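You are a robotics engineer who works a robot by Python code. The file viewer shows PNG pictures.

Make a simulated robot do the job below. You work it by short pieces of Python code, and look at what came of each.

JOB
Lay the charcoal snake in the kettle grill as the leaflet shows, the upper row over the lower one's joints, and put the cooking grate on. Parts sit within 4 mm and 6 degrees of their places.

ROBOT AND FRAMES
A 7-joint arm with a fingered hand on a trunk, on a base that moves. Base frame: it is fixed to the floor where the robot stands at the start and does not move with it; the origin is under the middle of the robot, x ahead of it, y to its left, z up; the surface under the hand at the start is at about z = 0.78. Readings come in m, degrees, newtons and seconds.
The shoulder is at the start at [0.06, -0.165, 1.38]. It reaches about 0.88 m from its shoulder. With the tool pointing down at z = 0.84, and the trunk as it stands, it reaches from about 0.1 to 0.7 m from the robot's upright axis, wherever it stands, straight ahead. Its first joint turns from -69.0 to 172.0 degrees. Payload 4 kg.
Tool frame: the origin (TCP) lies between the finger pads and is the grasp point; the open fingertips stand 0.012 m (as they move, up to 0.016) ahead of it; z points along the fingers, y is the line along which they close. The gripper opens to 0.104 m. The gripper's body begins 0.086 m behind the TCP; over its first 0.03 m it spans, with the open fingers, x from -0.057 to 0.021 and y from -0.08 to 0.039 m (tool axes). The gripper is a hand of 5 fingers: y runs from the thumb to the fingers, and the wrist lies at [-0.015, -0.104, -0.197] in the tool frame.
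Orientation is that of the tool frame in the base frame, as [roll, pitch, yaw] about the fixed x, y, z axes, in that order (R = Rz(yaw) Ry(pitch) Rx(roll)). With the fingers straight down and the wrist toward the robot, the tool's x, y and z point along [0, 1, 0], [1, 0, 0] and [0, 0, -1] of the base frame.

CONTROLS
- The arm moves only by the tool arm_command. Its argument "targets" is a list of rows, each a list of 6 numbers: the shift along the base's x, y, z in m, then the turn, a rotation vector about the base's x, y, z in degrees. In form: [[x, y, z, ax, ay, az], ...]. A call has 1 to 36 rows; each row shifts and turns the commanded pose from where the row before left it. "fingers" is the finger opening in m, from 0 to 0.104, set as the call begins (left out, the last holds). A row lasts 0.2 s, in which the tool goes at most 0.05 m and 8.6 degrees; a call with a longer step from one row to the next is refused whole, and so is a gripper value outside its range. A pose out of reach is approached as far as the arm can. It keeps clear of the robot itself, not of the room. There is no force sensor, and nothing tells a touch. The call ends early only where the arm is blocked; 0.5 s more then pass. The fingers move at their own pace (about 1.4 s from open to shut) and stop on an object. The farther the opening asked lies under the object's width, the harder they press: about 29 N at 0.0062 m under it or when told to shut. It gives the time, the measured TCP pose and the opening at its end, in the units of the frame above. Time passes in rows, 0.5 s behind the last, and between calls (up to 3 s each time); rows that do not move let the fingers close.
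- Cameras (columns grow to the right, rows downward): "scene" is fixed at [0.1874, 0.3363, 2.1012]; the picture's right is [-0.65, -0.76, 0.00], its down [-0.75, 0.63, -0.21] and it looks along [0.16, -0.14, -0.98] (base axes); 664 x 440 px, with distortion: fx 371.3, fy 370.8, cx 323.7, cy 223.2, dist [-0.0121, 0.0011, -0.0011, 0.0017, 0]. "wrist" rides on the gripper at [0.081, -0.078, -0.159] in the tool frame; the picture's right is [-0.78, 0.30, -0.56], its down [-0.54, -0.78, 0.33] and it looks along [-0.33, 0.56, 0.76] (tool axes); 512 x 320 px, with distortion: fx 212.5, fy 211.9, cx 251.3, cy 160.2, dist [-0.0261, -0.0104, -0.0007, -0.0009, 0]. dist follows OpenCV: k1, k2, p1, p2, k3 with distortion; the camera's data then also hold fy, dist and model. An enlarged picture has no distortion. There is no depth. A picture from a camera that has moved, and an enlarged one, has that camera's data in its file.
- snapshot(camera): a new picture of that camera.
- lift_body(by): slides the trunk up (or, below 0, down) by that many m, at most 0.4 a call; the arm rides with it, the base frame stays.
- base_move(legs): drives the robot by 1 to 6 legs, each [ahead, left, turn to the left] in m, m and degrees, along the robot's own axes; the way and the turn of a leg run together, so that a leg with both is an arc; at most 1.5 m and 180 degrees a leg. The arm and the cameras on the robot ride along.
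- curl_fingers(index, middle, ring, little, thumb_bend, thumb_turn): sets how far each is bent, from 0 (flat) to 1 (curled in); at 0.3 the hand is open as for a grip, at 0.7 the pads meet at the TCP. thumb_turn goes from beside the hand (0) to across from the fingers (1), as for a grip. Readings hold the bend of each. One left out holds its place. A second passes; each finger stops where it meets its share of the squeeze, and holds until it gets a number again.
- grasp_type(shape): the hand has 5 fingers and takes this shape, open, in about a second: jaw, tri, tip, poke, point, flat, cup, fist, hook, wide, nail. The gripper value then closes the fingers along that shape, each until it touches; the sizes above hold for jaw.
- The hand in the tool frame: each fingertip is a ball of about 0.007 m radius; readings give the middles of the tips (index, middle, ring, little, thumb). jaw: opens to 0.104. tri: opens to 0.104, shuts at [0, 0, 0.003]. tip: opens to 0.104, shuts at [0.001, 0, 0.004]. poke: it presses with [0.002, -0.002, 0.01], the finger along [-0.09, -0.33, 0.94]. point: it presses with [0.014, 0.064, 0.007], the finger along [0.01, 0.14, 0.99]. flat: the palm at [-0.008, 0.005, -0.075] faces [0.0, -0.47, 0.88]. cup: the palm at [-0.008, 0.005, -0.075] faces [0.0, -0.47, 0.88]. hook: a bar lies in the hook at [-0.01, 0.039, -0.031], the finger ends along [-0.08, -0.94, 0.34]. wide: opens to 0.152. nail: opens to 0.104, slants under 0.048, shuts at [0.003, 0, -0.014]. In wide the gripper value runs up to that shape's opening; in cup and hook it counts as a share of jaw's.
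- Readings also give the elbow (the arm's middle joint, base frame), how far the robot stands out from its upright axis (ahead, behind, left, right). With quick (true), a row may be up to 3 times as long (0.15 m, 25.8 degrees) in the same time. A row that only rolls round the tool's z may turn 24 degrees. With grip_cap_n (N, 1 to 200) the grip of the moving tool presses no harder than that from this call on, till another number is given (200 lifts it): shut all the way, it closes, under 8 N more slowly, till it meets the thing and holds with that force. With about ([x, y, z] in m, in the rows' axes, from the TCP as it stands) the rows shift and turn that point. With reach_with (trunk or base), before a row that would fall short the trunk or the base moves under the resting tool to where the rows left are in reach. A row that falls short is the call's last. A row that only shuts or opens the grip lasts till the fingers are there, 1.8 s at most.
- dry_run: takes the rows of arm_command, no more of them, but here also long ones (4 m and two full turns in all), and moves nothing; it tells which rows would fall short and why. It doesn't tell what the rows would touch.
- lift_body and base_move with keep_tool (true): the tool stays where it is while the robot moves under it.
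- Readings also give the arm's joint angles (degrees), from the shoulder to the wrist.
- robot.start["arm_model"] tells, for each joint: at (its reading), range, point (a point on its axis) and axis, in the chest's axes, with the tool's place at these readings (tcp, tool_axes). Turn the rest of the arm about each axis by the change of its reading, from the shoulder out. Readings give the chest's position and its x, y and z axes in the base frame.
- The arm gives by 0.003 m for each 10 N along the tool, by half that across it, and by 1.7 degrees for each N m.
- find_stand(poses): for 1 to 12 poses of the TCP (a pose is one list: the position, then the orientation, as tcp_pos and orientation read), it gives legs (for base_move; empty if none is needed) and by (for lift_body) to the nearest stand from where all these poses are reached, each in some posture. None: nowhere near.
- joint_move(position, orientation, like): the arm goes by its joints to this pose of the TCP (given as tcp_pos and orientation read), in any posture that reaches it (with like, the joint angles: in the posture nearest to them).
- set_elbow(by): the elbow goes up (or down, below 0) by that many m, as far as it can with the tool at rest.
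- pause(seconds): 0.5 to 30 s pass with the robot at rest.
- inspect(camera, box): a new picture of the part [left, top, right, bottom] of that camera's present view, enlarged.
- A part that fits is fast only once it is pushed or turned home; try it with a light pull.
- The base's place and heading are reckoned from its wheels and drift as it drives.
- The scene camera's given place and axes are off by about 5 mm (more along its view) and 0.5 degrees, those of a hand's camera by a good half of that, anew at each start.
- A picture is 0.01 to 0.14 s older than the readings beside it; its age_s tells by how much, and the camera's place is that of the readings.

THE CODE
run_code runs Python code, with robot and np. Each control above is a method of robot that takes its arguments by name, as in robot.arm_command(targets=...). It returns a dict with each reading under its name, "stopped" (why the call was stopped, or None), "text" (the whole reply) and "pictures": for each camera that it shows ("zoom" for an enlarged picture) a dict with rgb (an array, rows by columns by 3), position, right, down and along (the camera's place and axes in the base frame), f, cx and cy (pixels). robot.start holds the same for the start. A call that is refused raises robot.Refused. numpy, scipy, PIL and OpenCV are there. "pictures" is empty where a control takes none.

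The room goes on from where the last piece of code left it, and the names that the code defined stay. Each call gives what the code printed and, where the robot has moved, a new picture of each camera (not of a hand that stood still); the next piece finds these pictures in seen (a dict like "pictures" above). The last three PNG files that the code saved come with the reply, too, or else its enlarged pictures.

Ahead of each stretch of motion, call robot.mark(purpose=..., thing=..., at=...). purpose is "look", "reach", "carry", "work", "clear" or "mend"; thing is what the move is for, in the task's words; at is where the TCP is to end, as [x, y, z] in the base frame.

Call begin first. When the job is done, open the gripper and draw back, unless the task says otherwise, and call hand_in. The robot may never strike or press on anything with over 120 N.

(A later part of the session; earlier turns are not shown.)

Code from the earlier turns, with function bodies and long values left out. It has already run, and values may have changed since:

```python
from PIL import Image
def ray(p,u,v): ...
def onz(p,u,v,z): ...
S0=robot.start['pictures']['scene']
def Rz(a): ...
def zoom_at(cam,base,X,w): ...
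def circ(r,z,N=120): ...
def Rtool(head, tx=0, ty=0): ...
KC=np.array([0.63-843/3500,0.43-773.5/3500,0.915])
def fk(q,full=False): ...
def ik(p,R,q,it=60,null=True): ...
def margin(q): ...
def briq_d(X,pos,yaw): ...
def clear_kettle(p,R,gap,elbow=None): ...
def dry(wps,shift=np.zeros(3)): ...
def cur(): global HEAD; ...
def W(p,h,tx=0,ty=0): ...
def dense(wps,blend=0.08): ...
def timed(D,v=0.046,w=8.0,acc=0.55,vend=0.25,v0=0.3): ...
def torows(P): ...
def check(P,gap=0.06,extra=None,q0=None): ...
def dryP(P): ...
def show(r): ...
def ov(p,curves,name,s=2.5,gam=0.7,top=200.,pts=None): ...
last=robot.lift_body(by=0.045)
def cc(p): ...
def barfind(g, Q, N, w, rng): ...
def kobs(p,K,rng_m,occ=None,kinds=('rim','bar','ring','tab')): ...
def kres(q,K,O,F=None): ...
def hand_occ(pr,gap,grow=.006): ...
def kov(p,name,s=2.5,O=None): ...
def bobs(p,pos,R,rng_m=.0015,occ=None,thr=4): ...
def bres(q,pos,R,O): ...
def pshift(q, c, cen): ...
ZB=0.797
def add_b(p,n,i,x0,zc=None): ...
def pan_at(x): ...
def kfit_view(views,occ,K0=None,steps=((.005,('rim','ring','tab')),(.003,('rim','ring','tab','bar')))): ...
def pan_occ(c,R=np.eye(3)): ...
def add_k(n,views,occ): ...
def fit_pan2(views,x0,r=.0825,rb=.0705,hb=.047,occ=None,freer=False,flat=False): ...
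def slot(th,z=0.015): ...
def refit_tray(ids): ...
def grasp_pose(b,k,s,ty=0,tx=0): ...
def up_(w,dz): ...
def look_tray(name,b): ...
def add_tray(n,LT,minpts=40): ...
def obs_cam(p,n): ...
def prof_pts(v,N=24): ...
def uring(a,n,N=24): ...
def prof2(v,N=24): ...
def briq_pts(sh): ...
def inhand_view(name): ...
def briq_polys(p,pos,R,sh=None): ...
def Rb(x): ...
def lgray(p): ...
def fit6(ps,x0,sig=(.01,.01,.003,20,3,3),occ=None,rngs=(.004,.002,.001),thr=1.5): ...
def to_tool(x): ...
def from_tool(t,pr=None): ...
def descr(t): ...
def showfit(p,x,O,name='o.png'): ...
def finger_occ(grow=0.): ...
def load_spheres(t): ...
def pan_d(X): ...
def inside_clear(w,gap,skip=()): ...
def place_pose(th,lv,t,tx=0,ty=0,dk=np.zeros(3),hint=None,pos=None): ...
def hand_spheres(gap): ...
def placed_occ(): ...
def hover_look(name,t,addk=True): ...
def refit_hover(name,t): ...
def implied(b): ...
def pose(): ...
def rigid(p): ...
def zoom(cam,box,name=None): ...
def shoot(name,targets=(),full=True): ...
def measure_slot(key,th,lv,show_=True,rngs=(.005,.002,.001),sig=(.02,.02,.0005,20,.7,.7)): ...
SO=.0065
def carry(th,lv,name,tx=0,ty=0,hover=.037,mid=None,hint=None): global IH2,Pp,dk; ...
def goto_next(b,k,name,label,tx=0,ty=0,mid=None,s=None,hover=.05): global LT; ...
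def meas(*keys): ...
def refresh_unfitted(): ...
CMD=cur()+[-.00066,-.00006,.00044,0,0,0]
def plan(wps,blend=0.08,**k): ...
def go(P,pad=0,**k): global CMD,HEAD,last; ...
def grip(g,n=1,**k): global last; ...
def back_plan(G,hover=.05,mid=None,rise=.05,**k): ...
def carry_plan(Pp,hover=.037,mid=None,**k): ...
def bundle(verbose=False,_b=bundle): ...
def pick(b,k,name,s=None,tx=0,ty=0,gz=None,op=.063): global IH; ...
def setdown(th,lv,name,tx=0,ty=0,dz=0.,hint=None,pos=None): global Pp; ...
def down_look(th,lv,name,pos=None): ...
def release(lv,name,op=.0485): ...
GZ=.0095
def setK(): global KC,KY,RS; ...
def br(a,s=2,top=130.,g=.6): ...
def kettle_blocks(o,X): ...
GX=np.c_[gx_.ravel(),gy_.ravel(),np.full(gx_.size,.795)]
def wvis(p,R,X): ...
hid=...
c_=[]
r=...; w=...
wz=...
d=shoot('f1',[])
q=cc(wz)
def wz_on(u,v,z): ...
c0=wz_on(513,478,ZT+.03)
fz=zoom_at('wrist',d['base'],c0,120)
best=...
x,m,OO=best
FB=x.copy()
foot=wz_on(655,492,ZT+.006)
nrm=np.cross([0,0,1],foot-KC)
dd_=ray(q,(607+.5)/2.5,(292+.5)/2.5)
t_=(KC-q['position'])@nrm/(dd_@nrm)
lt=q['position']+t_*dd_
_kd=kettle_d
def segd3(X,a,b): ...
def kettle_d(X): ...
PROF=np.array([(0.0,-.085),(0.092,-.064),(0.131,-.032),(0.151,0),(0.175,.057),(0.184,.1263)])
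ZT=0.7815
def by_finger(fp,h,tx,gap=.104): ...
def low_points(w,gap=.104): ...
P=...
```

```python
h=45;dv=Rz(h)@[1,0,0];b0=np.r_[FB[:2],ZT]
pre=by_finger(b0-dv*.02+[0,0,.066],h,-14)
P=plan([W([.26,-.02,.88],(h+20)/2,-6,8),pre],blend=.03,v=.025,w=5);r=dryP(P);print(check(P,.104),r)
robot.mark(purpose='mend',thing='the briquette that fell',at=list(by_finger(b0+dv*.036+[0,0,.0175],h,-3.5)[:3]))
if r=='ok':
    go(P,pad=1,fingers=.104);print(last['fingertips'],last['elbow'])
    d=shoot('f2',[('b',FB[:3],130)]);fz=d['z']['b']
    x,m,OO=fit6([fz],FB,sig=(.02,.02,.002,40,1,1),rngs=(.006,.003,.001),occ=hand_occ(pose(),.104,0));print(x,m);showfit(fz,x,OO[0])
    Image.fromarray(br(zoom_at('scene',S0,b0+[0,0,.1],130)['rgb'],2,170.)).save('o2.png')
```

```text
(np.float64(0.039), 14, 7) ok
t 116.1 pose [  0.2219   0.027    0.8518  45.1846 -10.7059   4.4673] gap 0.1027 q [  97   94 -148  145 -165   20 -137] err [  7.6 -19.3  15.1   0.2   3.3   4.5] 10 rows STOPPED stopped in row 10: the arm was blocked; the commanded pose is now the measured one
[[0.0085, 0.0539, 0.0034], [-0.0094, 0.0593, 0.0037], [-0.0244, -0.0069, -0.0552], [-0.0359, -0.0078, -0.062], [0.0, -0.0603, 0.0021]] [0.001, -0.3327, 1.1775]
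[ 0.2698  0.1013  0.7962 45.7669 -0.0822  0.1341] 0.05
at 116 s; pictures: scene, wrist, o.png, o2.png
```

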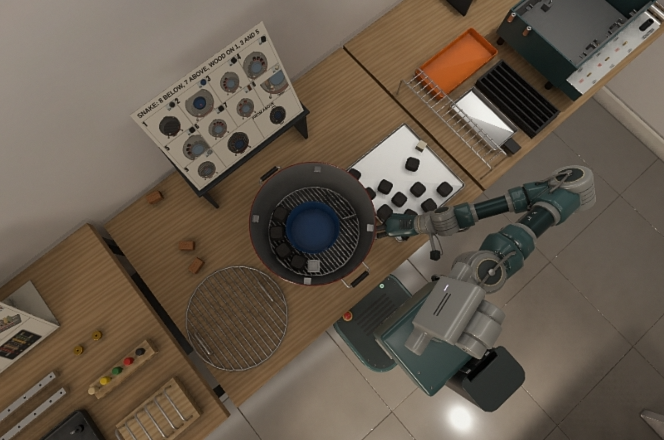

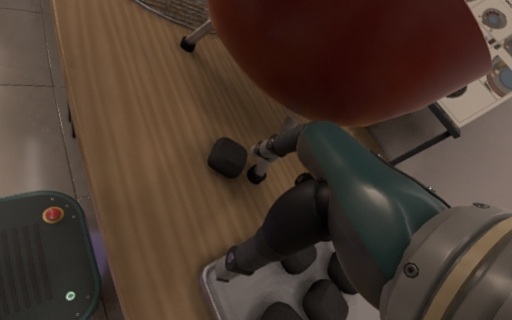

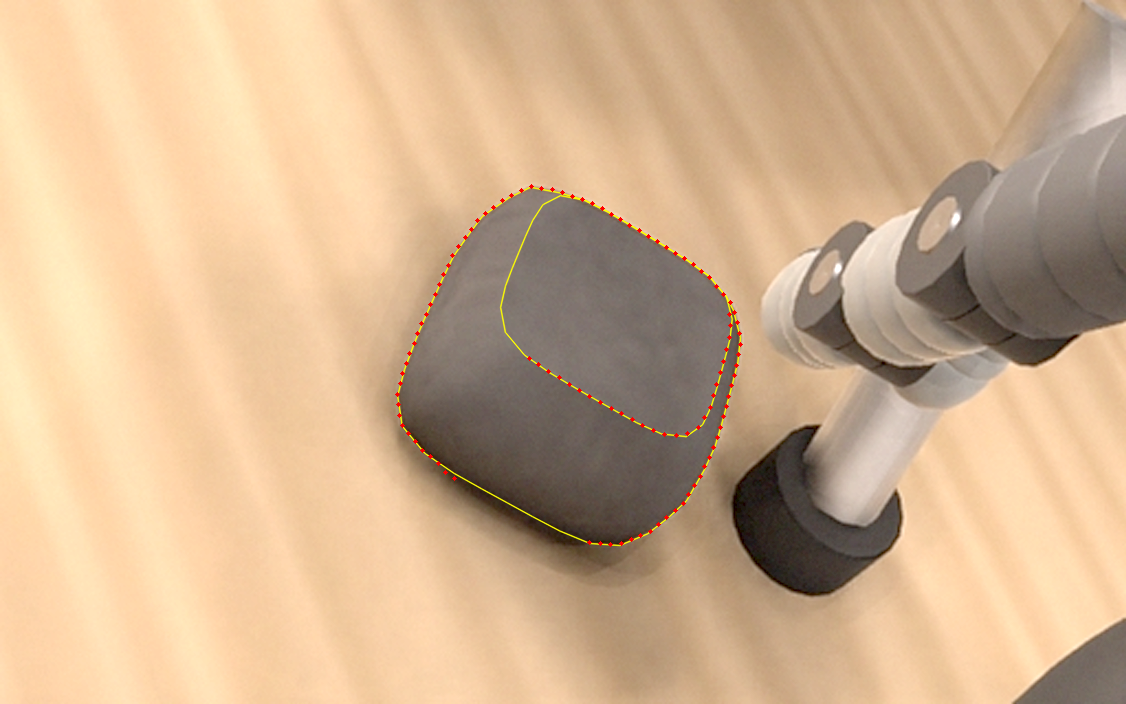

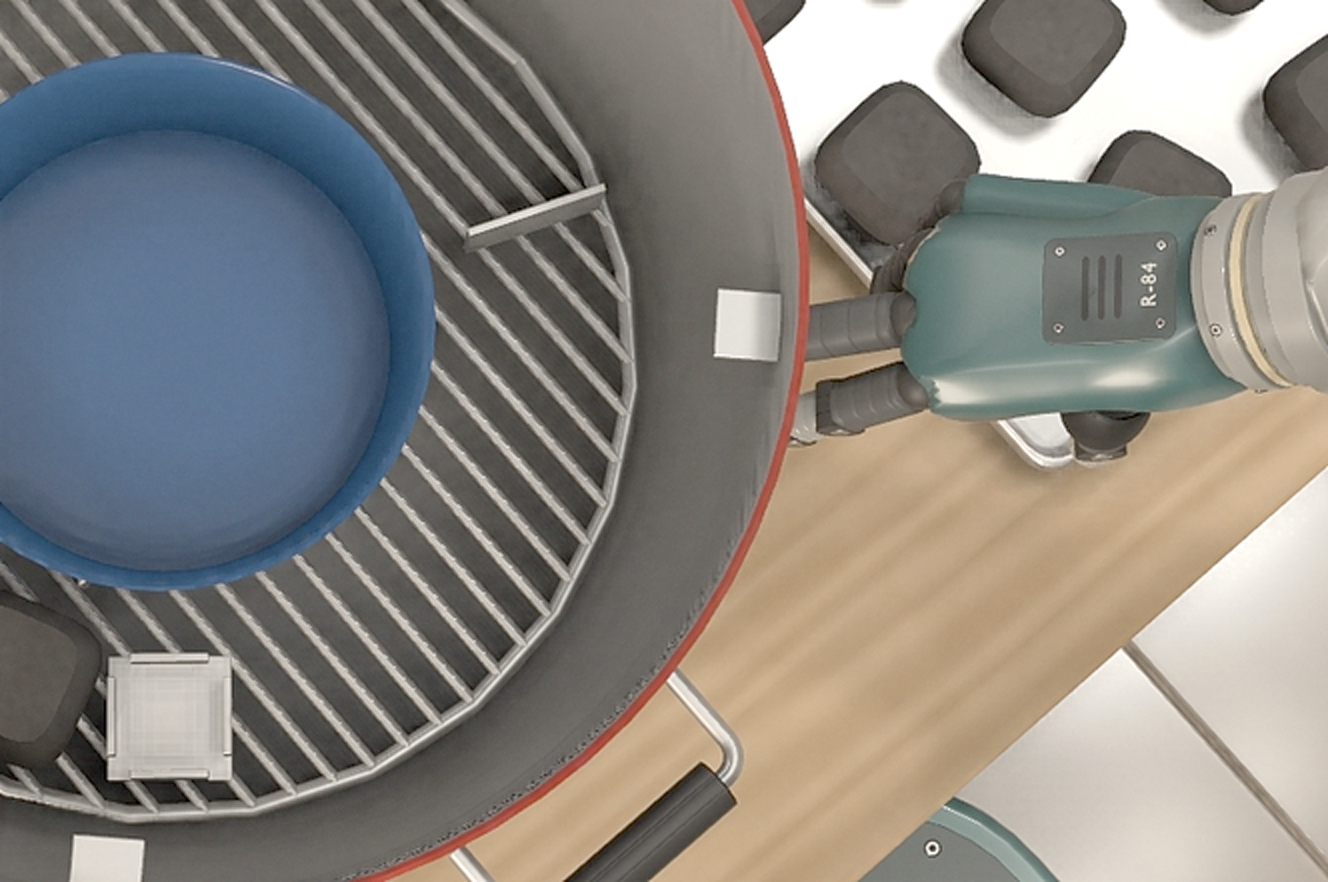

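```python
print(last['chest position'],last['trunk travel left (down, up)'],last['robot x, y, heading'])
def rake_wps(h):
    dv=Rz(h)@[1,0,0]
    ins0=by_finger(b0+[0,0,.048],h,-15);ins=by_finger(b0+dv*.035+[0,0,.043],h,-15);low=by_finger(b0+dv*.036+[0,0,.0175],h,-3.5);out=low.copy();out[:3]-=dv*.043
    return [ins0,ins,low,out]
rng_=np.random.default_rng(0)
for dch in ([0,0,.1],[-.05,0,.1],[0,-.08,.1]):
    ch=np.array(last['chest position'])+dch;print(dch)
    for h in (45,30):
        for w in rake_wps(h)[::3]:
            q,e=ik(w[:3]-ch,Rtool(*w[3:]),np.array(last['joint angles']),80);print('  ',h,np.round(q).astype(int),round(e*1e3,1),round(margin(q)),np.round(fk(q,True)[3][3]+ch,2))
    for h in (45,30):
        print('   dry',h,dry([(w[:3],Rtool(*w[3:])) for w in rake_wps(h)],-np.array(dch)))
```

```text
[-0.0485, 0.1689, 1.1953] [-0.69, 0.22] [-0.0505, 0.1768, 0.1]
[0, 0, 0.1]
   45 [ -28   56  -30  124 -164   17 -169] 0.1 0 [-0.07 -0.27  1.11]
   45 [ -16   58  -41  125 -164   32 -163] 2.3 0 [-0.03 -0.27  1.11]
   30 [ -42   33  -15  128 -164   26 -172] 56.3 0 [-0.17 -0.17  1.07]
   30 [ -36   33  -19  128 -164   42 -172] 47.0 0 [-0.15 -0.17  1.05]
   dry 45 would fall short: row 1, 2, 3, 4 (row 1: joint 3, 4, 5 at its end (1 is at the shoulder); short by 0.138 m and 6.0 degrees; anothe
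   dry 30 would fall short: row 1, 2, 3, 4 (row 1: joint 3, 4, 5 at its end (1 is at the shoulder); short by 0.141 m and 17.0 degrees; anoth
[-0.05, 0, 0.1]
   45 [ -12   59  -41  120 -161   18 -163] 0.0 3 [-0.06 -0.28  1.11]
   45 [   4   61  -57  120 -161   31 -156] 0.0 3 [-0.02 -0.28  1.12]
   30 [ -31   35  -19  124 -164   30 -172] 27.1 0 [-0.17 -0.18  1.05]
   30 [ -23   39  -26  124 -164   45 -166] 25.5 0 [-0.13 -0.2   1.04]
   dry 45 would fall short: row 1, 2, 3, 4 (row 1: joint 3, 4, 5 at its end (1 is at the shoulder); short by 0.149 m and 6.0 degrees; anothe
   dry 30 would fall short: row 1, 2, 3, 4 (row 1: joint 3, 4, 5 at its end (1 is at the shoulder); short by 0.149 m and 17.0 degrees; anoth
[0, -0.08, 0.1]
   45 [ -24   41  -35  126 -164   30 -172] 41.6 0 [-0.08 -0.29  1.05]
   45 [ -15   41  -42  125 -164   45 -169] 33.9 0 [-0.05 -0.29  1.04]
   30 [  76    4 -147  133 -164   93  -37] 148.9 0 [ 0.33 -0.09  1.2 ]
   30 [  37   47 -108  133 -164   69 -100] 207.0 0 [ 0.15 -0.31  1.1 ]
   dry 45 would fall short: row 1, 2, 3, 4 (row 1: joint 3, 4, 5 at its end (1 is at the shoulder); short by 0.176 m and 7.0 degrees; anothe
   dry 30 would fall short: row 1, 2, 3, 4 (row 1: joint 3, 4, 5 at its end (1 is at the shoulder); short by 0.183 m and 16.0 degrees; anoth
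at 116 s; pictures: scene, wrist
```

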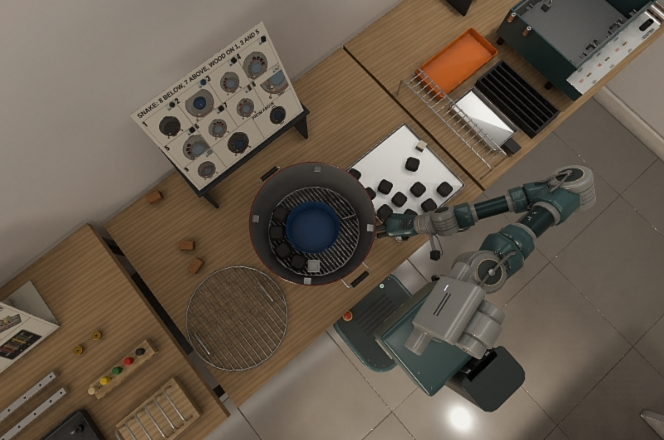

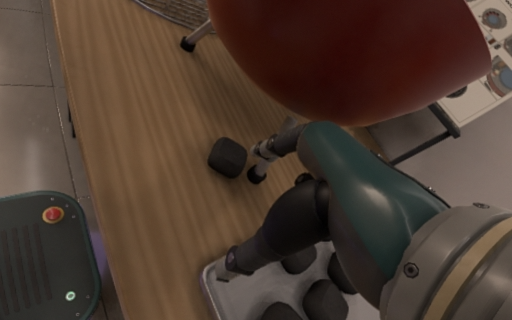

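```python
qn=np.array(last['joint angles']);ch0=np.array(last['chest position']);out_=[]
def best_ik(p,R,seeds):
    b=None
    for q in seeds:
        q,e=ik(p,R,np.array(q,float),70)
        if e<.001 and q[4]<0 and q[5]>0 and (b is None or margin(q)>b[0]): b=(margin(q),q)
    return b
seeds=[qn,[30,75,-70,125,-150,35,-150]]
for dx in (0,-.06,-.12,-.18):
  for dy in (-.08,0,.08):
    for z in (1.12,1.2,1.28):
      ch=np.array([ch0[0]+dx,ch0[1]+dy,z]);o=[]
      for h in (35,45,58):
        bs=[best_ik(w[:3]-ch,Rtool(*w[3:]),seeds) for w in rake_wps(h)[1::2]]
        o.append(min(b[0] if b else -1 for b in bs))
      out_.append((dx,dy,z,np.round(o)))
for o in out_:
    if o[3].max()>3: print(o)
```

```text
(0, 0, 1.2, array([-1.,  2.,  8.]))
(0, 0, 1.28, array([-1., -1.,  5.]))
(0, 0.08, 1.28, array([ 1.,  6., -1.]))
(-0.06, -0.08, 1.12, array([-1.,  0.,  5.]))
(-0.06, -0.08, 1.2, array([-1., -1., 10.]))
(-0.06, -0.08, 1.28, array([-1., -1.,  5.]))
(-0.06, 0, 1.2, array([ 0.,  7., 14.]))
(-0.06, 0, 1.28, array([-1.,  3., 10.]))
(-0.06, 0.08, 1.12, array([-1.,  5., -1.]))
(-0.06, 0.08, 1.2, array([ 8., 13., -1.]))
(-0.06, 0.08, 1.28, array([ 5., 10., -1.]))
(-0.12, -0.08, 1.12, array([ 2., 10., 16.]))
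(-0.12, -0.08, 1.2, array([-1.,  5., 16.]))
(-0.12, -0.08, 1.28, array([-1.,  1., 11.]))
(-0.12, 0, 1.12, array([ 6., 10., -1.]))
(-0.12, 0, 1.2, array([ 4., 12., 16.]))
(-0.12, 0, 1.28, array([ 0.,  8., 16.]))
(-0.12, 0.08, 1.12, array([ 9., -1., -1.]))
(-0.12, 0.08, 1.2, array([12., 14., -1.]))
(-0.12, 0.08, 1.28, array([ 8., 14., -1.]))
(-0.18, -0.08, 1.12, array([ 8., 18., 18.]))
(-0.18, -0.08, 1.2, array([ 1., 11., 23.]))
(-0.18, -0.08, 1.28, array([-1.,  7., 18.]))
(-0.18, 0, 1.12, array([16., 21., -1.]))
(-0.18, 0, 1.2, array([ 9., 17.,  2.]))
(-0.18, 0, 1.28, array([ 5., 13., -1.]))
(-0.18, 0.08, 1.12, array([19., -1., -1.]))
(-0.18, 0.08, 1.2, array([16., 13., -1.]))
(-0.18, 0.08, 1.28, array([12., 19., -1.]))
at 116 s; pictures: none, as the robot has not moved
```

```python
def rake_wps(h,hr=40):
    dv=Rz(h)@[1,0,0];dr=Rz(hr)@[1,0,0]
    ins0=by_finger(b0+[0,0,.05],h,-14);ins=by_finger(b0+dv*.0365+[0,0,.043],h,-15);low=by_finger(b0+dv*.0375+[0,0,.0175],h,-3.5);out=low.copy();out[:3]-=dr*.045
    return [ins0,ins,low,out]
for h in (50,54,58,62):
    ws=rake_wps(h);print(h,[low_points(w) for w in ws[:3]])
    for dch in ([0,0,0],[-.06,0,0],[-.12,0,0]):
        print('   ',dch,dry([(w[:3],Rtool(*w[3:])) for w in ws],-np.array(dch)))
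P=plan(rake_wps(56)[:2],blend=.02,v=.012,w=4);print(robot.dry_run(targets=torows(P))['text'])
```

```text
50 [(np.float64(0.0143), np.float64(0.0138), np.float64(0.0333)), (np.float64(0.0053), np.float64(0.0157), np.float64(0.0102)), (np.float64(0.0033), np.float64(0.0059), np.float64(0.0079))]
    [0, 0, 0] would fall short: row 1, 2, 3, 4 (row 1: joint 3, 4, 5 at its end (1 is at the shoulder); short by 0.044 m and 7.0 degrees; anothe
    [-0.06, 0, 0] would fall short: row 1, 2, 3, 4 (row 1: joint 3, 4, 5 at its end (1 is at the shoulder); short by 0.082 m and 8.0 degrees; anothe
    [-0.12, 0, 0] would fall short: row 1, 2, 3, 4 (row 1: joint 3, 4, 5 at its end (1 is at the shoulder); short by 0.137 m and 7.0 degrees; anothe
54 [(np.float64(0.0143), np.float64(0.0138), np.float64(0.0327)), (np.float64(0.0053), np.float64(0.0153), np.float64(0.0098)), (np.float64(0.0033), np.float64(0.0054), np.float64(0.0062))]
    [0, 0, 0] would fall short: row 1, 2, 3, 4 (row 1: joint 3, 4, 5 at its end (1 is at the shoulder); short by 0.043 m and 10.0 degrees; anoth
    [-0.06, 0, 0] would fall short: row 1, 2, 3, 4 (row 1: joint 3, 4, 5 at its end (1 is at the shoulder); short by 0.084 m and 10.0 degrees; anoth
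    [-0.12, 0, 0] would fall short: row 1 (row 1: joint 3, 4, 5 at its end (1 is at the shoulder); short by 0.129 m and 10.0 degrees; another postur
58 [(np.float64(0.0143), np.float64(0.0138), np.float64(0.0321)), (np.float64(0.0053), np.float64(0.0148), np.float64(0.0095)), (np.float64(0.0033), np.float64(0.0046), np.float64(0.0039))]
    [0, 0, 0] would fall short: row 1, 2, 3, 4 (row 1: joint 3, 4, 5 at its end (1 is at the shoulder); short by 0.043 m and 14.0 degrees; anoth
    [-0.06, 0, 0] would fall short: row 1, 2, 3, 4 (row 1: joint 3, 4, 5 at its end (1 is at the shoulder); short by 0.087 m and 14.0 degrees; anoth
    [-0.12, 0, 0] would fall short: row 1 (row 1: joint 3, 4, 5 at its end (1 is at the shoulder); short by 0.131 m and 12.0 degrees; another postur
62 [(np.float64(0.0143), np.float64(0.0138), np.float64(0.0314)), (np.float64(0.0053), np.float64(0.0145), np.float64(0.0093)), (np.float64(0.0033), np.float64(0.0039), np.float64(0.0016))]
    [0, 0, 0] would fall short: row 1 (row 1: joint 3, 4, 5 at its end (1 is at the shoulder); short by 0.038 m and 15.0 degrees; another postur
    [-0.06, 0, 0] ok
    [-0.12, 0, 0] ok
would fall short: row 1, 2, 3, 4, 5, 6, 7, 8 (row 1: joint 3, 4, 5 at its end (1 is at the shoulder); short by 0.007 m and 2.0 degrees; another posture of the arm reaches the last pose; with reach_with the robot looks for a place from which the rows are in reach)
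fingertips at the last pose, as now bent (base frame): [[0.281, 0.132, 0.822], [0.299, 0.126, 0.823], [0.268, 0.052, 0.863], [0.275, 0.043, 0.87], [0.227, 0.035, 0.795]]
at 116 s; pictures: scene, wrist
```

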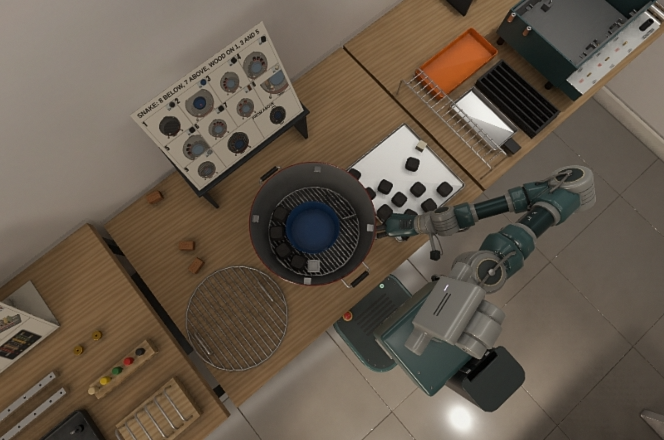

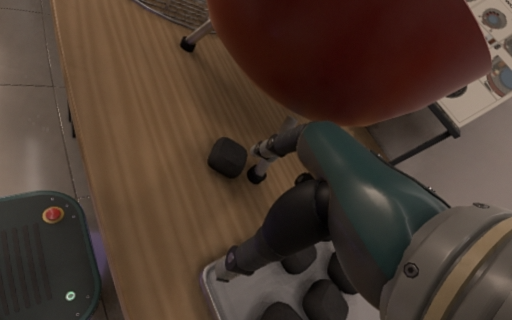

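```python
for dch,h in (([0,0,0],54),([-.12,0,0],45)):
    ch=ch0+dch
    for w in rake_wps(h)[1::2]:
        b=best_ik(w[:3]-ch,Rtool(*w[3:]),seeds);print(dch,np.round(b[1]).astype(int),np.round(fk(b[1],True)[3][3]+ch,3))
last=robot.set_elbow(by=-0.06);show(last);print(last['elbow'],last['chest position'],last['text'][:120]);CMD=cur()
for h in (46,50,54):
    ws=rake_wps(h)
    for dch in ([0,0,0],[-.12,0,0]):
        print('   ',h,dch,dry([(w[:3],Rtool(*w[3:])) for w in ws],-np.array(dch)))
```

```text
[0, 0, 0] [   4   72  -53  136 -157   23 -158] [ 0.029 -0.311  1.079]
[0, 0, 0] [  16   77  -67  140 -156   33 -155] [ 0.043 -0.319  1.107]
[-0.12, 0, 0] [  33   64  -69  123 -152   28 -149] [-0.014 -0.289  1.06 ]
[-0.12, 0, 0] [  51   67  -90  126 -147   34 -146] [ 0.005 -0.299  1.104]
t 116.6 pose [  0.2219   0.0269   0.8517  45.1765 -10.652    4.4632] gap 0.1027 q [97.4, 93.7, -147.8, 145.3, -165.1, 20.0, -136.6] stopped None
[0.001, -0.3327, 1.1775] [-0.0485, 0.1689, 1.1953] clock: 116.6
tcp_pos: [0.2219, 0.0275, 0.8512]
orientation: [169.4, -4.4, 135.2]
finger_gap: 0.1027
shape: tri
bend: [0.
    46 [0, 0, 0] would fall short: row 1, 2, 3, 4 (row 1: joint 3, 4, 5 at its end (1 is at the shoulder); short by 0.045 m and 6.0 degrees; anothe
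    46 [-0.12, 0, 0] would fall short: row 1, 2, 3, 4 (row 1: joint 3, 4, 5 at its end (1 is at the shoulder); short by 0.135 m and 6.0 degrees; anothe
    50 [0, 0, 0] would fall short: row 1, 2, 3, 4 (row 1: joint 3, 4, 5 at its end (1 is at the shoulder); short by 0.044 m and 7.0 degrees; anothe
    50 [-0.12, 0, 0] would fall short: row 1, 2, 3, 4 (row 1: joint 3, 4, 5 at its end (1 is at the shoulder); short by 0.137 m and 7.0 degrees; anothe
    54 [0, 0, 0] would fall short: row 1, 2, 3, 4 (row 1: joint 3, 4, 5 at its end (1 is at the shoulder); short by 0.044 m and 10.0 degrees; anoth
    54 [-0.12, 0, 0] would fall short: row 1 (row 1: joint 3, 4, 5 at its end (1 is at the shoulder); short by 0.129 m and 10.0 degrees; another postur
at 117 s; pictures: scene, wrist
```

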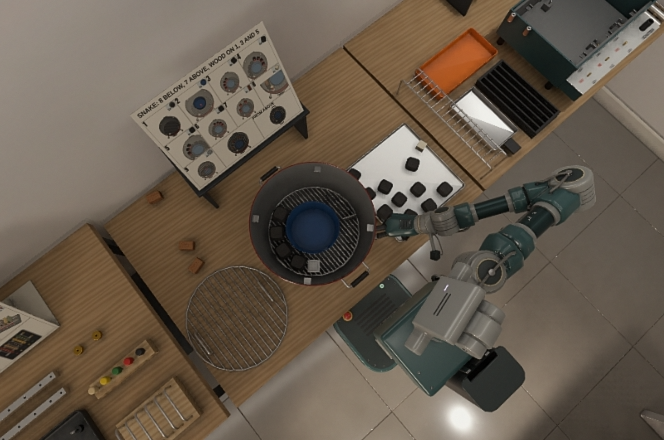

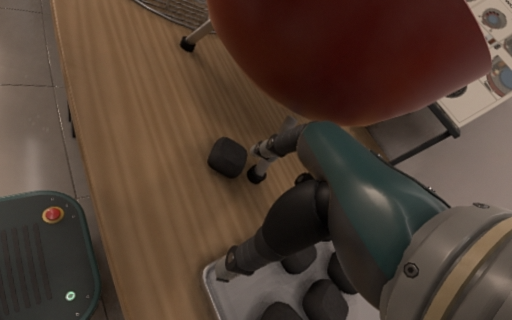

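```python
p0,R0=pose()
for dxy in ([-.14,0],[-.14,.04],[-.18,.02]):
    q=qn.copy();print(dxy)
    for t in np.linspace(0,1,5)[1:]:
        q,e=ik(p0-ch0-np.r_[dxy,0]*t,R0,q,10,null=False);print('   ',np.round(q).astype(int),round(e*1e3,1))
    for w in rake_wps(46):
        q,e=ik(w[:3]-ch0-np.r_[dxy,0],Rtool(*w[3:]),q,20);print('      rake',np.round(q).astype(int),round(e*1e3,1))
```

```text
[-0.14, 0]
    [ 100   87 -146  141 -163   18 -132] 0.0
    [ 101   81 -144  136 -161   16 -128] 0.0
    [ 102   75 -143  131 -158   14 -125] 0.0
    [ 103   70 -142  125 -155   11 -124] 0.0
      rake [  51   70  -89  124 -153   22 -142] 0.0
      rake [  45   63  -81  120 -150   24 -146] 0.0
      rake [  62   58  -96  117 -140   34 -147] 0.0
      rake [  61   66  -98  123 -143   31 -146] 0.0
[-0.14, 0.04]
    [  98   90 -143  140 -153   17 -143] 0.0
    [ 100   86 -141  134 -141   15 -150] 0.0
    [ 104   82 -143  129 -129   12 -157] 0.0
    [ 109   76 -147  123 -114    7 -168] 4.7
      rake [  59   75  -98  122 -147   14 -147] 0.0
      rake [  53   69  -90  118 -147   17 -148] 0.0
      rake [  70   63 -106  117 -136   27 -150] 0.0
      rake [  70   71 -109  121 -138   24 -151] 0.0
[-0.18, 0.02]
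    [ 100   87 -145  139 -157   17 -136] 0.0
    [ 103   80 -144  132 -151   14 -136] 0.0
    [ 106   73 -144  125 -145   10 -135] 0.0
    [ 108   65 -147  117 -140    4 -134] 0.0
      rake [  67   68 -103  117 -144   15 -146] 0.0
      rake [  62   62  -97  112 -144   17 -146] 0.0
      rake [  77   56 -112  110 -132   24 -148] 0.0
      rake [  76   63 -113  115 -135   23 -149] 0.0
at 117 s; pictures: none, as the robot has not moved
```

```python
last=robot.base_move(legs=[[-.14,0,0]],keep_tool=True);show(last);print(last['elbow'],last['chest position'],last['robot x, y, heading']);CMD=cur()
d=shoot('f3',[('b',FB[:3],130)]);fz=d['z']['b']
x,m,OO=fit6([fz],FB,sig=(.02,.02,.002,40,1,1),rngs=(.008,.003,.001),occ=hand_occ(pose(),.104,0));print(x,m,FB)
for h in (46,50):
    ws=rake_wps(h);P=plan(ws,blend=.004,v=.012,w=4);print(h,len(P),dryP(P))
```

```text
t 117.1 pose [  0.2219   0.0269   0.8516  45.1741 -10.6498   4.4623] gap 0.1027 q [97.4, 93.7, -147.8, 145.3, -165.1, 20.0, -136.6] stopped None
[0.001, -0.3327, 1.1775] [-0.0485, 0.1689, 1.1953] [-0.0505, 0.1768, 0.1]
[ 0.2697  0.1012  0.7961 45.7118 -0.229   0.1595] 0.04 [ 0.2695  0.1015  0.7955 45.7654  0.0152  0.1011]
46 16 would fall short: row 1, 2, 3, 4, 5, 6, 7, 8, 9, 10, 11, 12, 13, 14, 15 (row 1: joint 3, 4, 5 at its end (1 is at the shoulder); short by 0.006 m and 1.0 degrees; another posture of the arm reaches the last pose; with reach_with the robot looks for a place from which the rows are in reach)
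fingertips at the last pose, as now bent (base frame): [[0.252, 0.102, 0.798], [0.268, 0.093, 0.798], [0.232,
50 16 would fall short: row 1, 2, 3, 4, 5, 6, 7, 8, 9, 10, 11, 12, 13, 14, 15 (row 1: joint 3, 4, 5 at its end (1 is at the shoulder); short by 0.006 m and 1.0 degrees; another posture of the arm reaches the last pose; with reach_with the robot looks for a place from which the rows are in reach)
fingertips at the last pose, as now bent (base frame): [[0.25, 0.103, 0.798], [0.267, 0.095, 0.798], [0.235,
at 117 s; pictures: scene, wrist, 736_zoom.png
```

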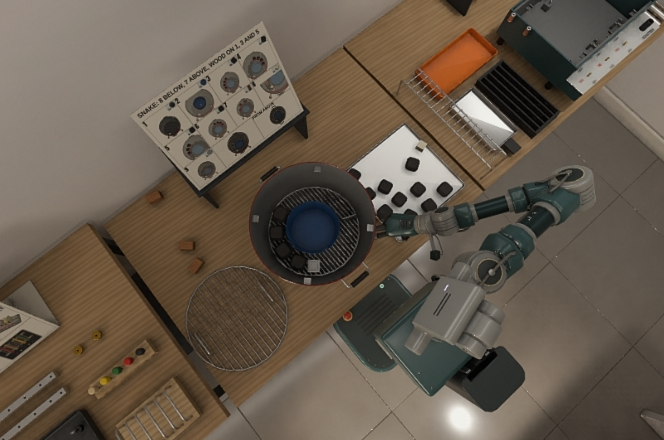

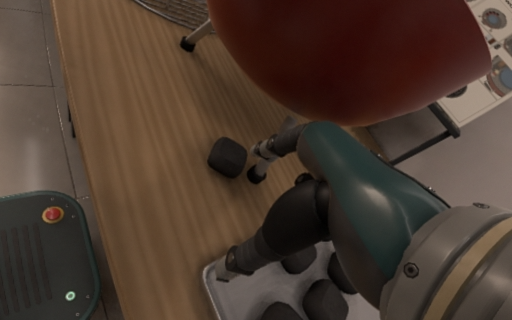

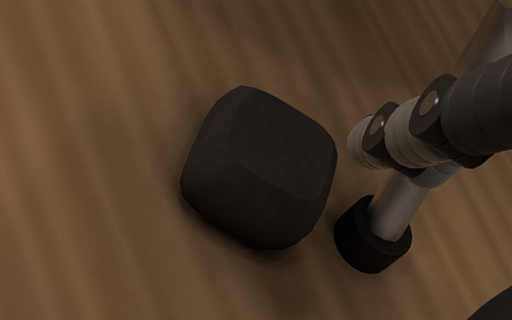

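```python
print(last['text'])
for dv_ in ([.03,0,0],[.06,0,0],[.03,-.02,.01],[0,0,.03],[.02,-.03,.02]):
    P=plan([CMD+np.r_[dv_,0,0,0]],v=.015);print(dv_,dryP(P)[:160])
P=plan([CMD+np.r_[.03,-.02,.02,-3,4,4]],v=.015);print(dryP(P)[:160])
```

```text
clock: 117.1
tcp_pos: [0.2219, 0.0275, 0.8511]
orientation: [169.4, -4.4, 135.2]
finger_gap: 0.1027
shape: tri
bend: [0.33, 0.3, 0.95, 0.96, 0.3, 0.97]
fingertips: [[0.0085, 0.0539, 0.0034], [-0.0094, 0.0593, 0.0037], [-0.0244, -0.0069, -0.0552], [-0.0359, -0.0078, -0.062], [0.0, -0.0603, 0.0021]]
joint angles: [97.4, 93.7, -147.8, 145.3, -165.1, 20.0, -136.6]
elbow: [0.001, -0.3327, 1.1775]
trunk travel left (down, up): [-0.69, 0.22]
robot x, y, heading: [-0.0505, 0.1768, 0.1]
stands out: [0.335, 0.24, 0.24, 0.579]
chest position: [-0.0485, 0.1689, 1.1953]
chest axes: [[1.0, -0.0007, -0.0006], [0.0007, 1.0, 0.0034], [0.0006, -0.0034, 1.0]]
cut short: leg 1
[0.03, 0, 0] ok
[0.06, 0, 0] ok
[0.03, -0.02, 0.01] ok
[0, 0, 0.03] would fall short: row 1, 2, 3, 4 (row 1: joint 3, 4, 5 at its end (1 is at the shoulder); short by 0.007 m and 0.0 degrees; the last pose is in reach with the t
[0.02, -0.03, 0.02] would fall short: row 1 (row 1: joint 3, 4, 5 at its end (1 is at the shoulder); short by 0.006 m and 0.0 degrees; another posture of the arm reaches the last p
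would fall short: row 1 (row 1: joint 3, 4, 5 at its end (1 is at the shoulder); short by 0.006 m and 1.0 degrees; another posture of the arm reaches the last p
at 117 s; pictures: scene, wrist
```

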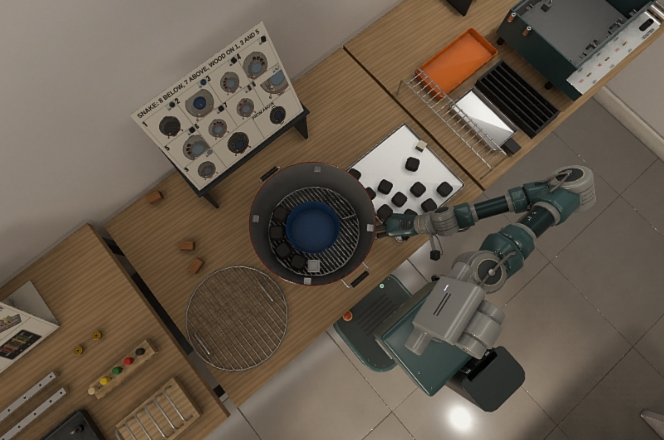

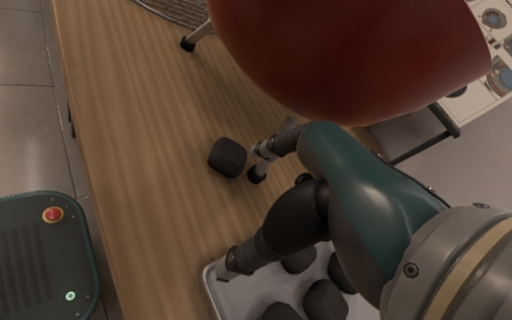

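```python
last=robot.base_move(legs=[[-.14,0,0]]);show(last);print(last['elbow'],last['chest position'],last['robot x, y, heading']);CMD=cur()
h=46;dv=Rz(h)@[1,0,0]
pre=by_finger(b0-dv*.02+[0,0,.066],h,-14)
via=CMD+[.07,0,0,0,0,0]
P=plan([via,pre],blend=.03,v=.025,w=4);r=dryP(P);print(check(P,.104),r)
P2=timed(dense([pre]+rake_wps(h),.004),v=.012,w=4);print(dryP(np.vstack([P,P2[1:]])))
```

```text
t 118.9 pose [  0.0826   0.0272   0.8518  45.329  -10.8012   4.4565] gap 0.1027 q [97.4, 93.7, -147.8, 145.3, -165.1, 19.9, -136.6] stopped None
[-0.1386, -0.3332, 1.1762] [-0.1896, 0.1691, 1.1943] [-0.1862, 0.1735, 0.2]
(np.float64(0.0424), 23, 7) ok
ok
at 119 s; pictures: scene, wrist
```

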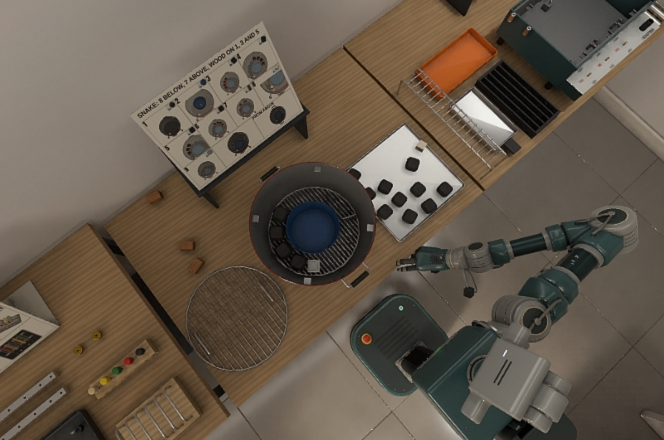

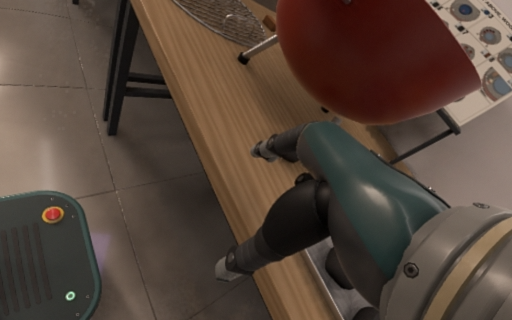

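```python
go(P,pad=1);print(last['elbow'],last['chest position'])
d=shoot('f3',[('b',FB[:3],130)]);fz=d['z']['b']
x,m,OO=fit6([fz],np.r_[FB[:2],.796,FB[3],0,0],sig=(.02,.02,.001,40,1,1),rngs=(.008,.003,.001),occ=hand_occ(pose(),.104,0));print(x,m,FB);showfit(fz,x,OO[0])
FB=x.copy();b0=np.r_[FB[:2],ZT];ws=rake_wps(h);print([low_points(w) for w in ws[:3]])
P=plan(ws[:3],blend=.004,v=.012,w=4);print(len(P),check(P,.104),dryP(P))
```

```text
t 121.5 pose [  0.2164   0.0456   0.838   45.8624 -14.0199   0.1386] gap 0.1027 q [  74   74 -114  128 -164   19 -126] err [ 1.2  0.3  1.4 -0.1 -0.   0.1] 8 rows 
[-0.021, -0.3179, 1.1565] [-0.1877, 0.1685, 1.195]
[ 0.2697  0.1024  0.7968 45.9731 -0.064   0.1058] 0.04 [ 0.2695  0.1015  0.7955 45.7654  0.0152  0.1011]
[(np.float64(0.0143), np.float64(0.0125), np.float64(0.0332)), (np.float64(0.0053), np.float64(0.0152), np.float64(0.0101)), (np.float64(0.0033), np.float64(0.0062), np.float64(0.0083))]
11 (np.float64(0.0083), 47, 10) ok
at 122 s; pictures: scene, wrist, o.png
```

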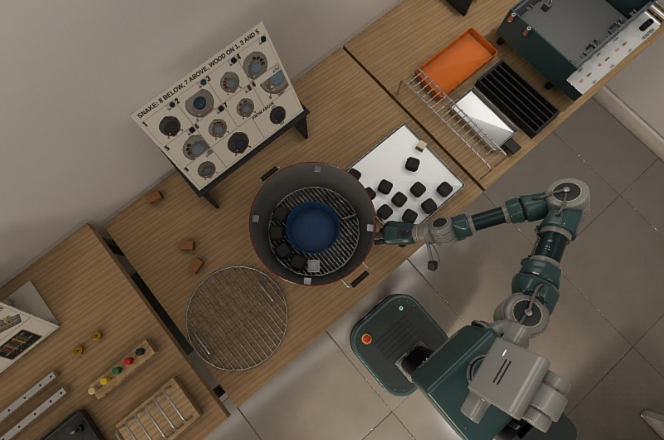

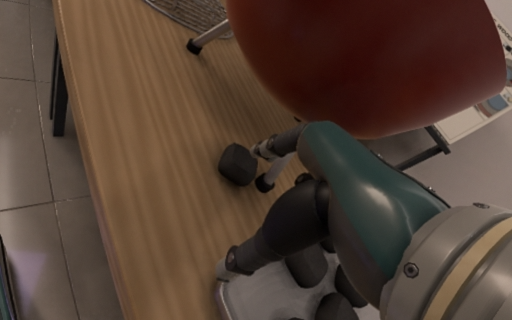

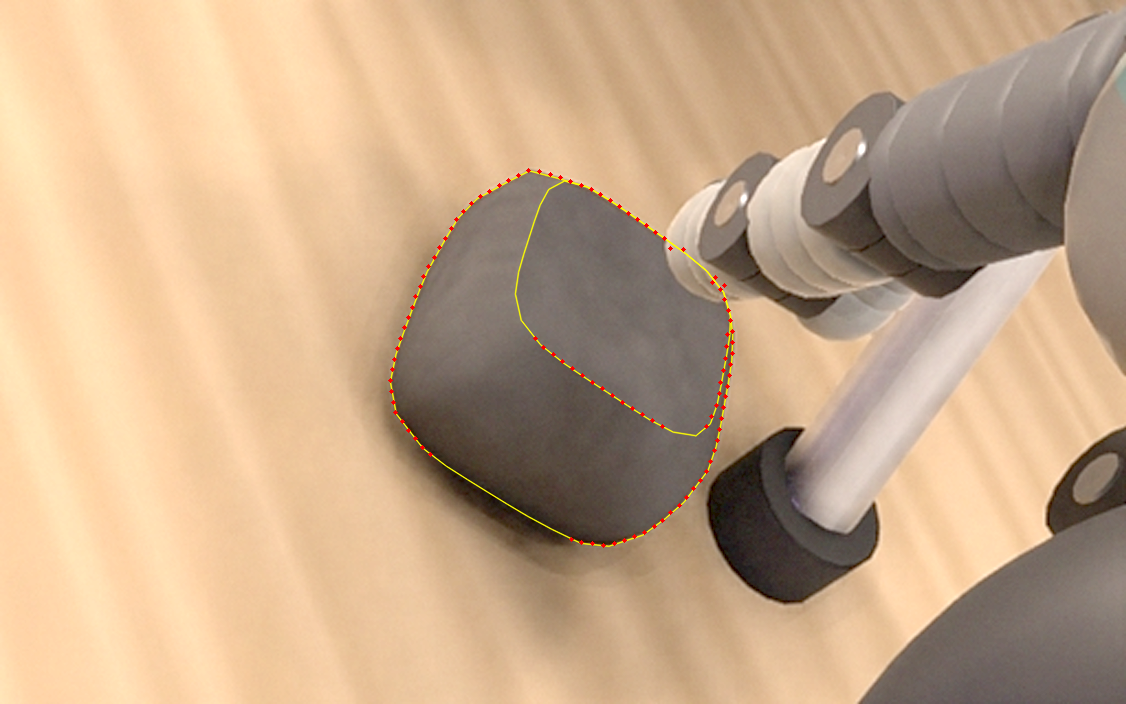

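```python
import inspect as _i
print(CMD,cur(),FB,b0,GZ,SO,ZB,ZT)
```

```text
[  0.2155   0.0454   0.8369  45.9725 -14.004    0.0277] [  0.2164   0.0456   0.838   45.8624 -14.0199   0.1386] [ 0.2697  0.1024  0.7968 45.9731 -0.064   0.1058] [0.2697 0.1024 0.7815] 0.0095 0.0065 0.7999627997309638 0.7815
at 122 s; pictures: none, as the robot has not moved
```

```python
s=robot.snapshot(camera='wrist');p=s['pictures']['wrist'];Image.fromarray(br(p['rgb'],2,200.,.7)).save('w.png')
s2=robot.snapshot(camera='scene');Image.fromarray(br(s2['pictures']['scene']['rgb'],1.6,230.,.8)).save('s.png')
print(s['text'][:1500])
```

```text
taken
at 122 s; pictures: w.png, s.png
```

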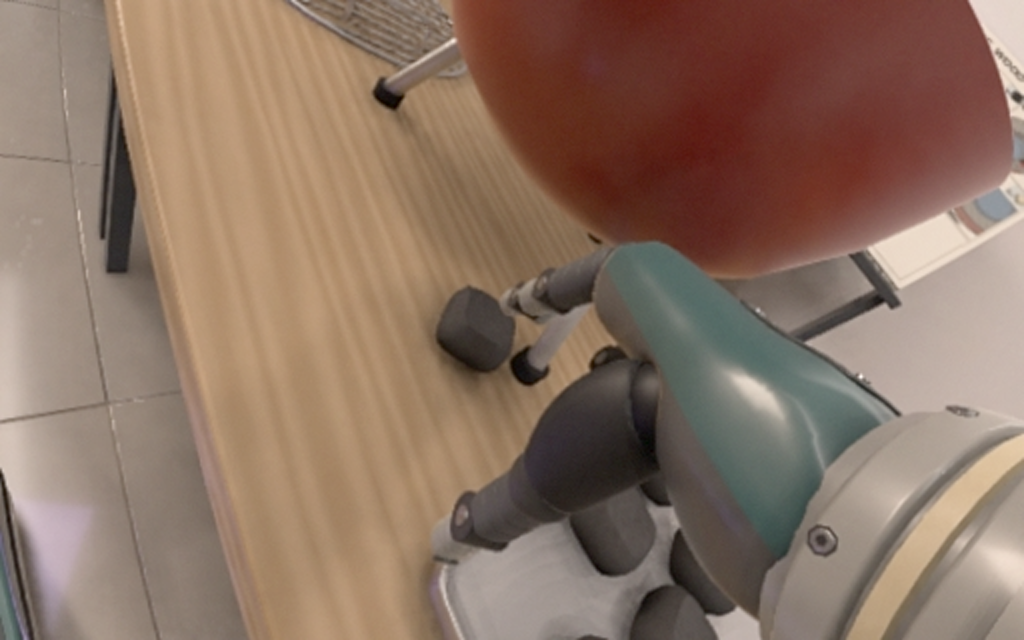

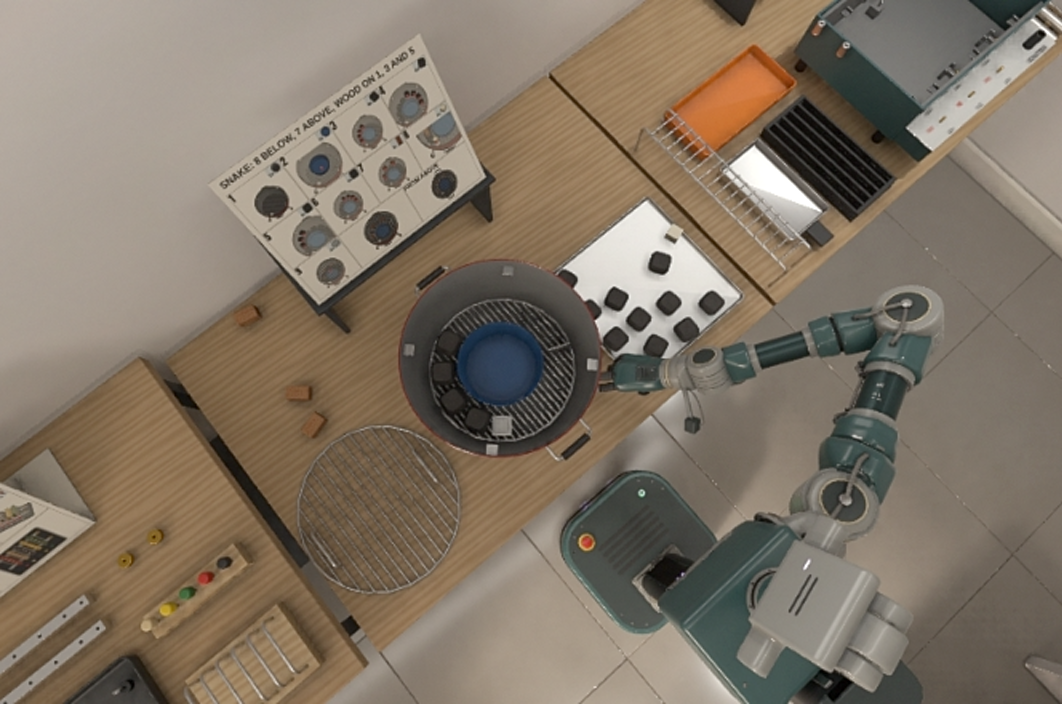

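```python
ws=rake_wps(46)
for w in ws: print(np.round(w,4),low_points(w))
P=plan(ws[:3],blend=.004,v=.012,w=4)
print(len(P),check(P,.104),dryP(P))
print([low_points(w) for w in P])
```

```text
[  0.2294   0.0606   0.8206  46.     -14.       0.    ] (np.float64(0.0143), np.float64(0.0125), np.float64(0.0332))
[  0.2548   0.087    0.8126  46.     -15.       0.    ] (np.float64(0.0053), np.float64(0.0152), np.float64(0.0101))
[ 0.2547  0.0869  0.7989 46.     -3.5     0.    ] (np.float64(0.0033), np.float64(0.0062), np.float64(0.0083))
[ 0.2202  0.058   0.7989 46.     -3.5     0.    ] (np.float64(0.0033), np.float64(-0.02), np.float64(0.0286))
11 (np.float64(0.0083), 47, 10) ok
[(np.float64(0.0306), np.float64(0.0289), np.float64(0.0421)), (np.float64(0.0268), np.float64(0.025), np.float64(0.04)), (np.float64(0.0202), np.float64(0.0184), np.float64(0.0364)), (np.float64(0.014), np.float64(0.0123), np.float64(0.0319)), (np.float64(0.0112), np.float64(0.0101), np.float64(0.0241)), (np.float64(0.0086), np.float64(0.009), np.float64(0.017)), (np.float64(0.0059), np.float64(0.0134), np.float64(0.0117)), (np.float64(0.0046), np.float64(0.0103), np.float64(0.0126)), (np.float64(0.0039), np.float64(0.0079), np.float64(0.0108)), (np.float64(0.0035), np.float64(0.0068), np.float64(0.0092)), (np.float64(0.0033), np.float64(0.0062), np.float64(0.0083))]
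at 122 s; pictures: scene, wrist
```

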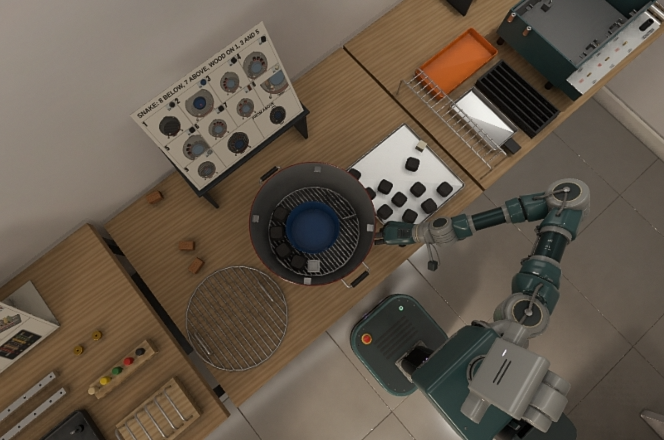

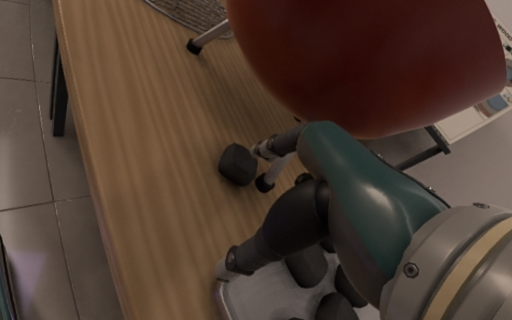

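```python
robot.mark(purpose='mend',thing='fallen briquette under the kettle',at=list(ws[3][:3]))
go(P)
hz=inhand_view('rk1');x,m,OO=fit6([hz],FB,sig=(.01,.01,.001,20,1,1),occ=finger_occ());print(x,m,descr(to_tool(x)));showfit(hz,x,OO[0])
print(last['fingertips'])
```

```text
t 124.0 pose [ 0.2555  0.0853  0.7979 45.9449 -3.4267 -0.0727] gap 0.1027 q [  70   58 -106  118 -144   32 -139] err [ 0.7 -1.6 -1.  -0.1  0.1 -0.1] 10 rows 
[ 0.27    0.1013  0.7966 45.7265 -0.3511  0.0171] 0.05 in tool mm [ 0.7 21.5  2.6] yaw -0.2 tilt [0.2 3.7]
[[0.0085, 0.0539, 0.0034], [-0.0094, 0.0593, 0.0037], [-0.0244, -0.0069, -0.0552], [-0.0359, -0.0078, -0.062], [0.0, -0.0603, 0.0021]]
at 124 s; pictures: scene, wrist, o.png
```

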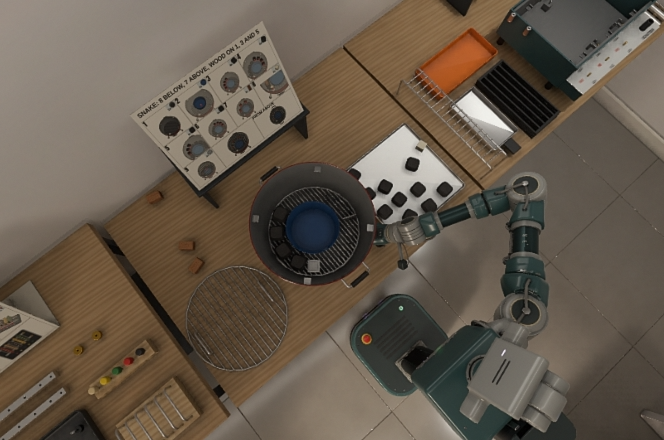

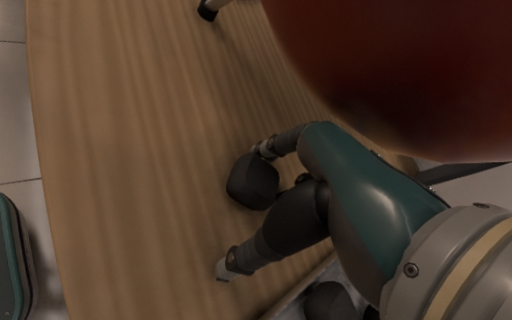

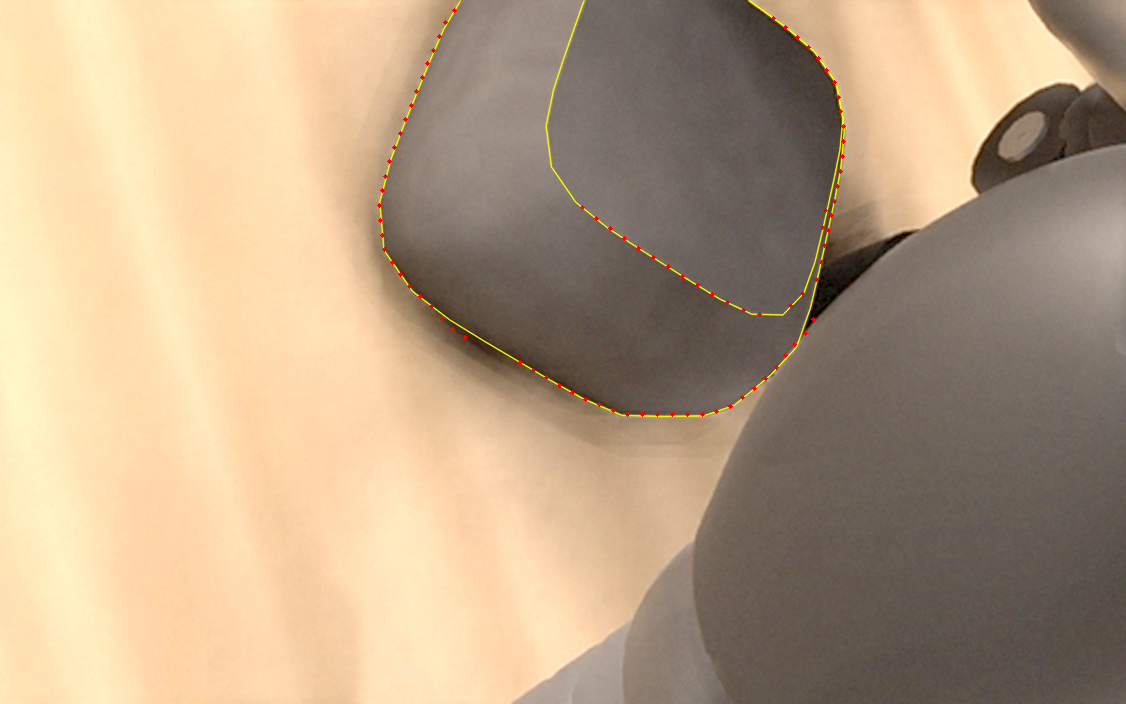

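```python
w3=ws[3].copy();w3[2]+=.0005
P=plan([w3],v=.014,w=4,vend=.3,v0=.4);print(len(P),dryP(P))
go(P)
print(last['fingertips'])
x0=FB.copy();x0[:2]+=-(Rz(40)@[1,0,0])[:2]*.038
hz=inhand_view('rk2');x,m,OO=fit6([hz],x0,sig=(.01,.01,.001,20,1,1),occ=finger_occ(),rngs=(.006,.003,.002,.001));print(x,m,descr(to_tool(x)),np.linalg.norm(x[:2]-KC[:2]));showfit(hz,x,OO[0])
```

```text
6 ok
t 125.5 pose [ 0.2215  0.0576  0.7985 45.9414 -3.4315 -0.1333] gap 0.1011 q [  68   64 -108  123 -149   30 -139] err [ 1.2 -0.3 -0.9 -0.1  0.1 -0.1] 5 rows 
[[0.0086, 0.0578, 0.0031], [-0.0094, 0.0593, 0.0037], [-0.0244, -0.0069, -0.0552], [-0.0359, -0.0078, -0.062], [0.0, -0.0603, 0.0021]]
[ 0.2434  0.0762  0.7966 51.518  -0.4106 -0.2261] 0.03 in tool mm [-2.9 28.4  3.6] yaw 5.6 tilt [0.3 3.6] 0.1988747494751536
at 125 s; pictures: scene, wrist, o.png
```

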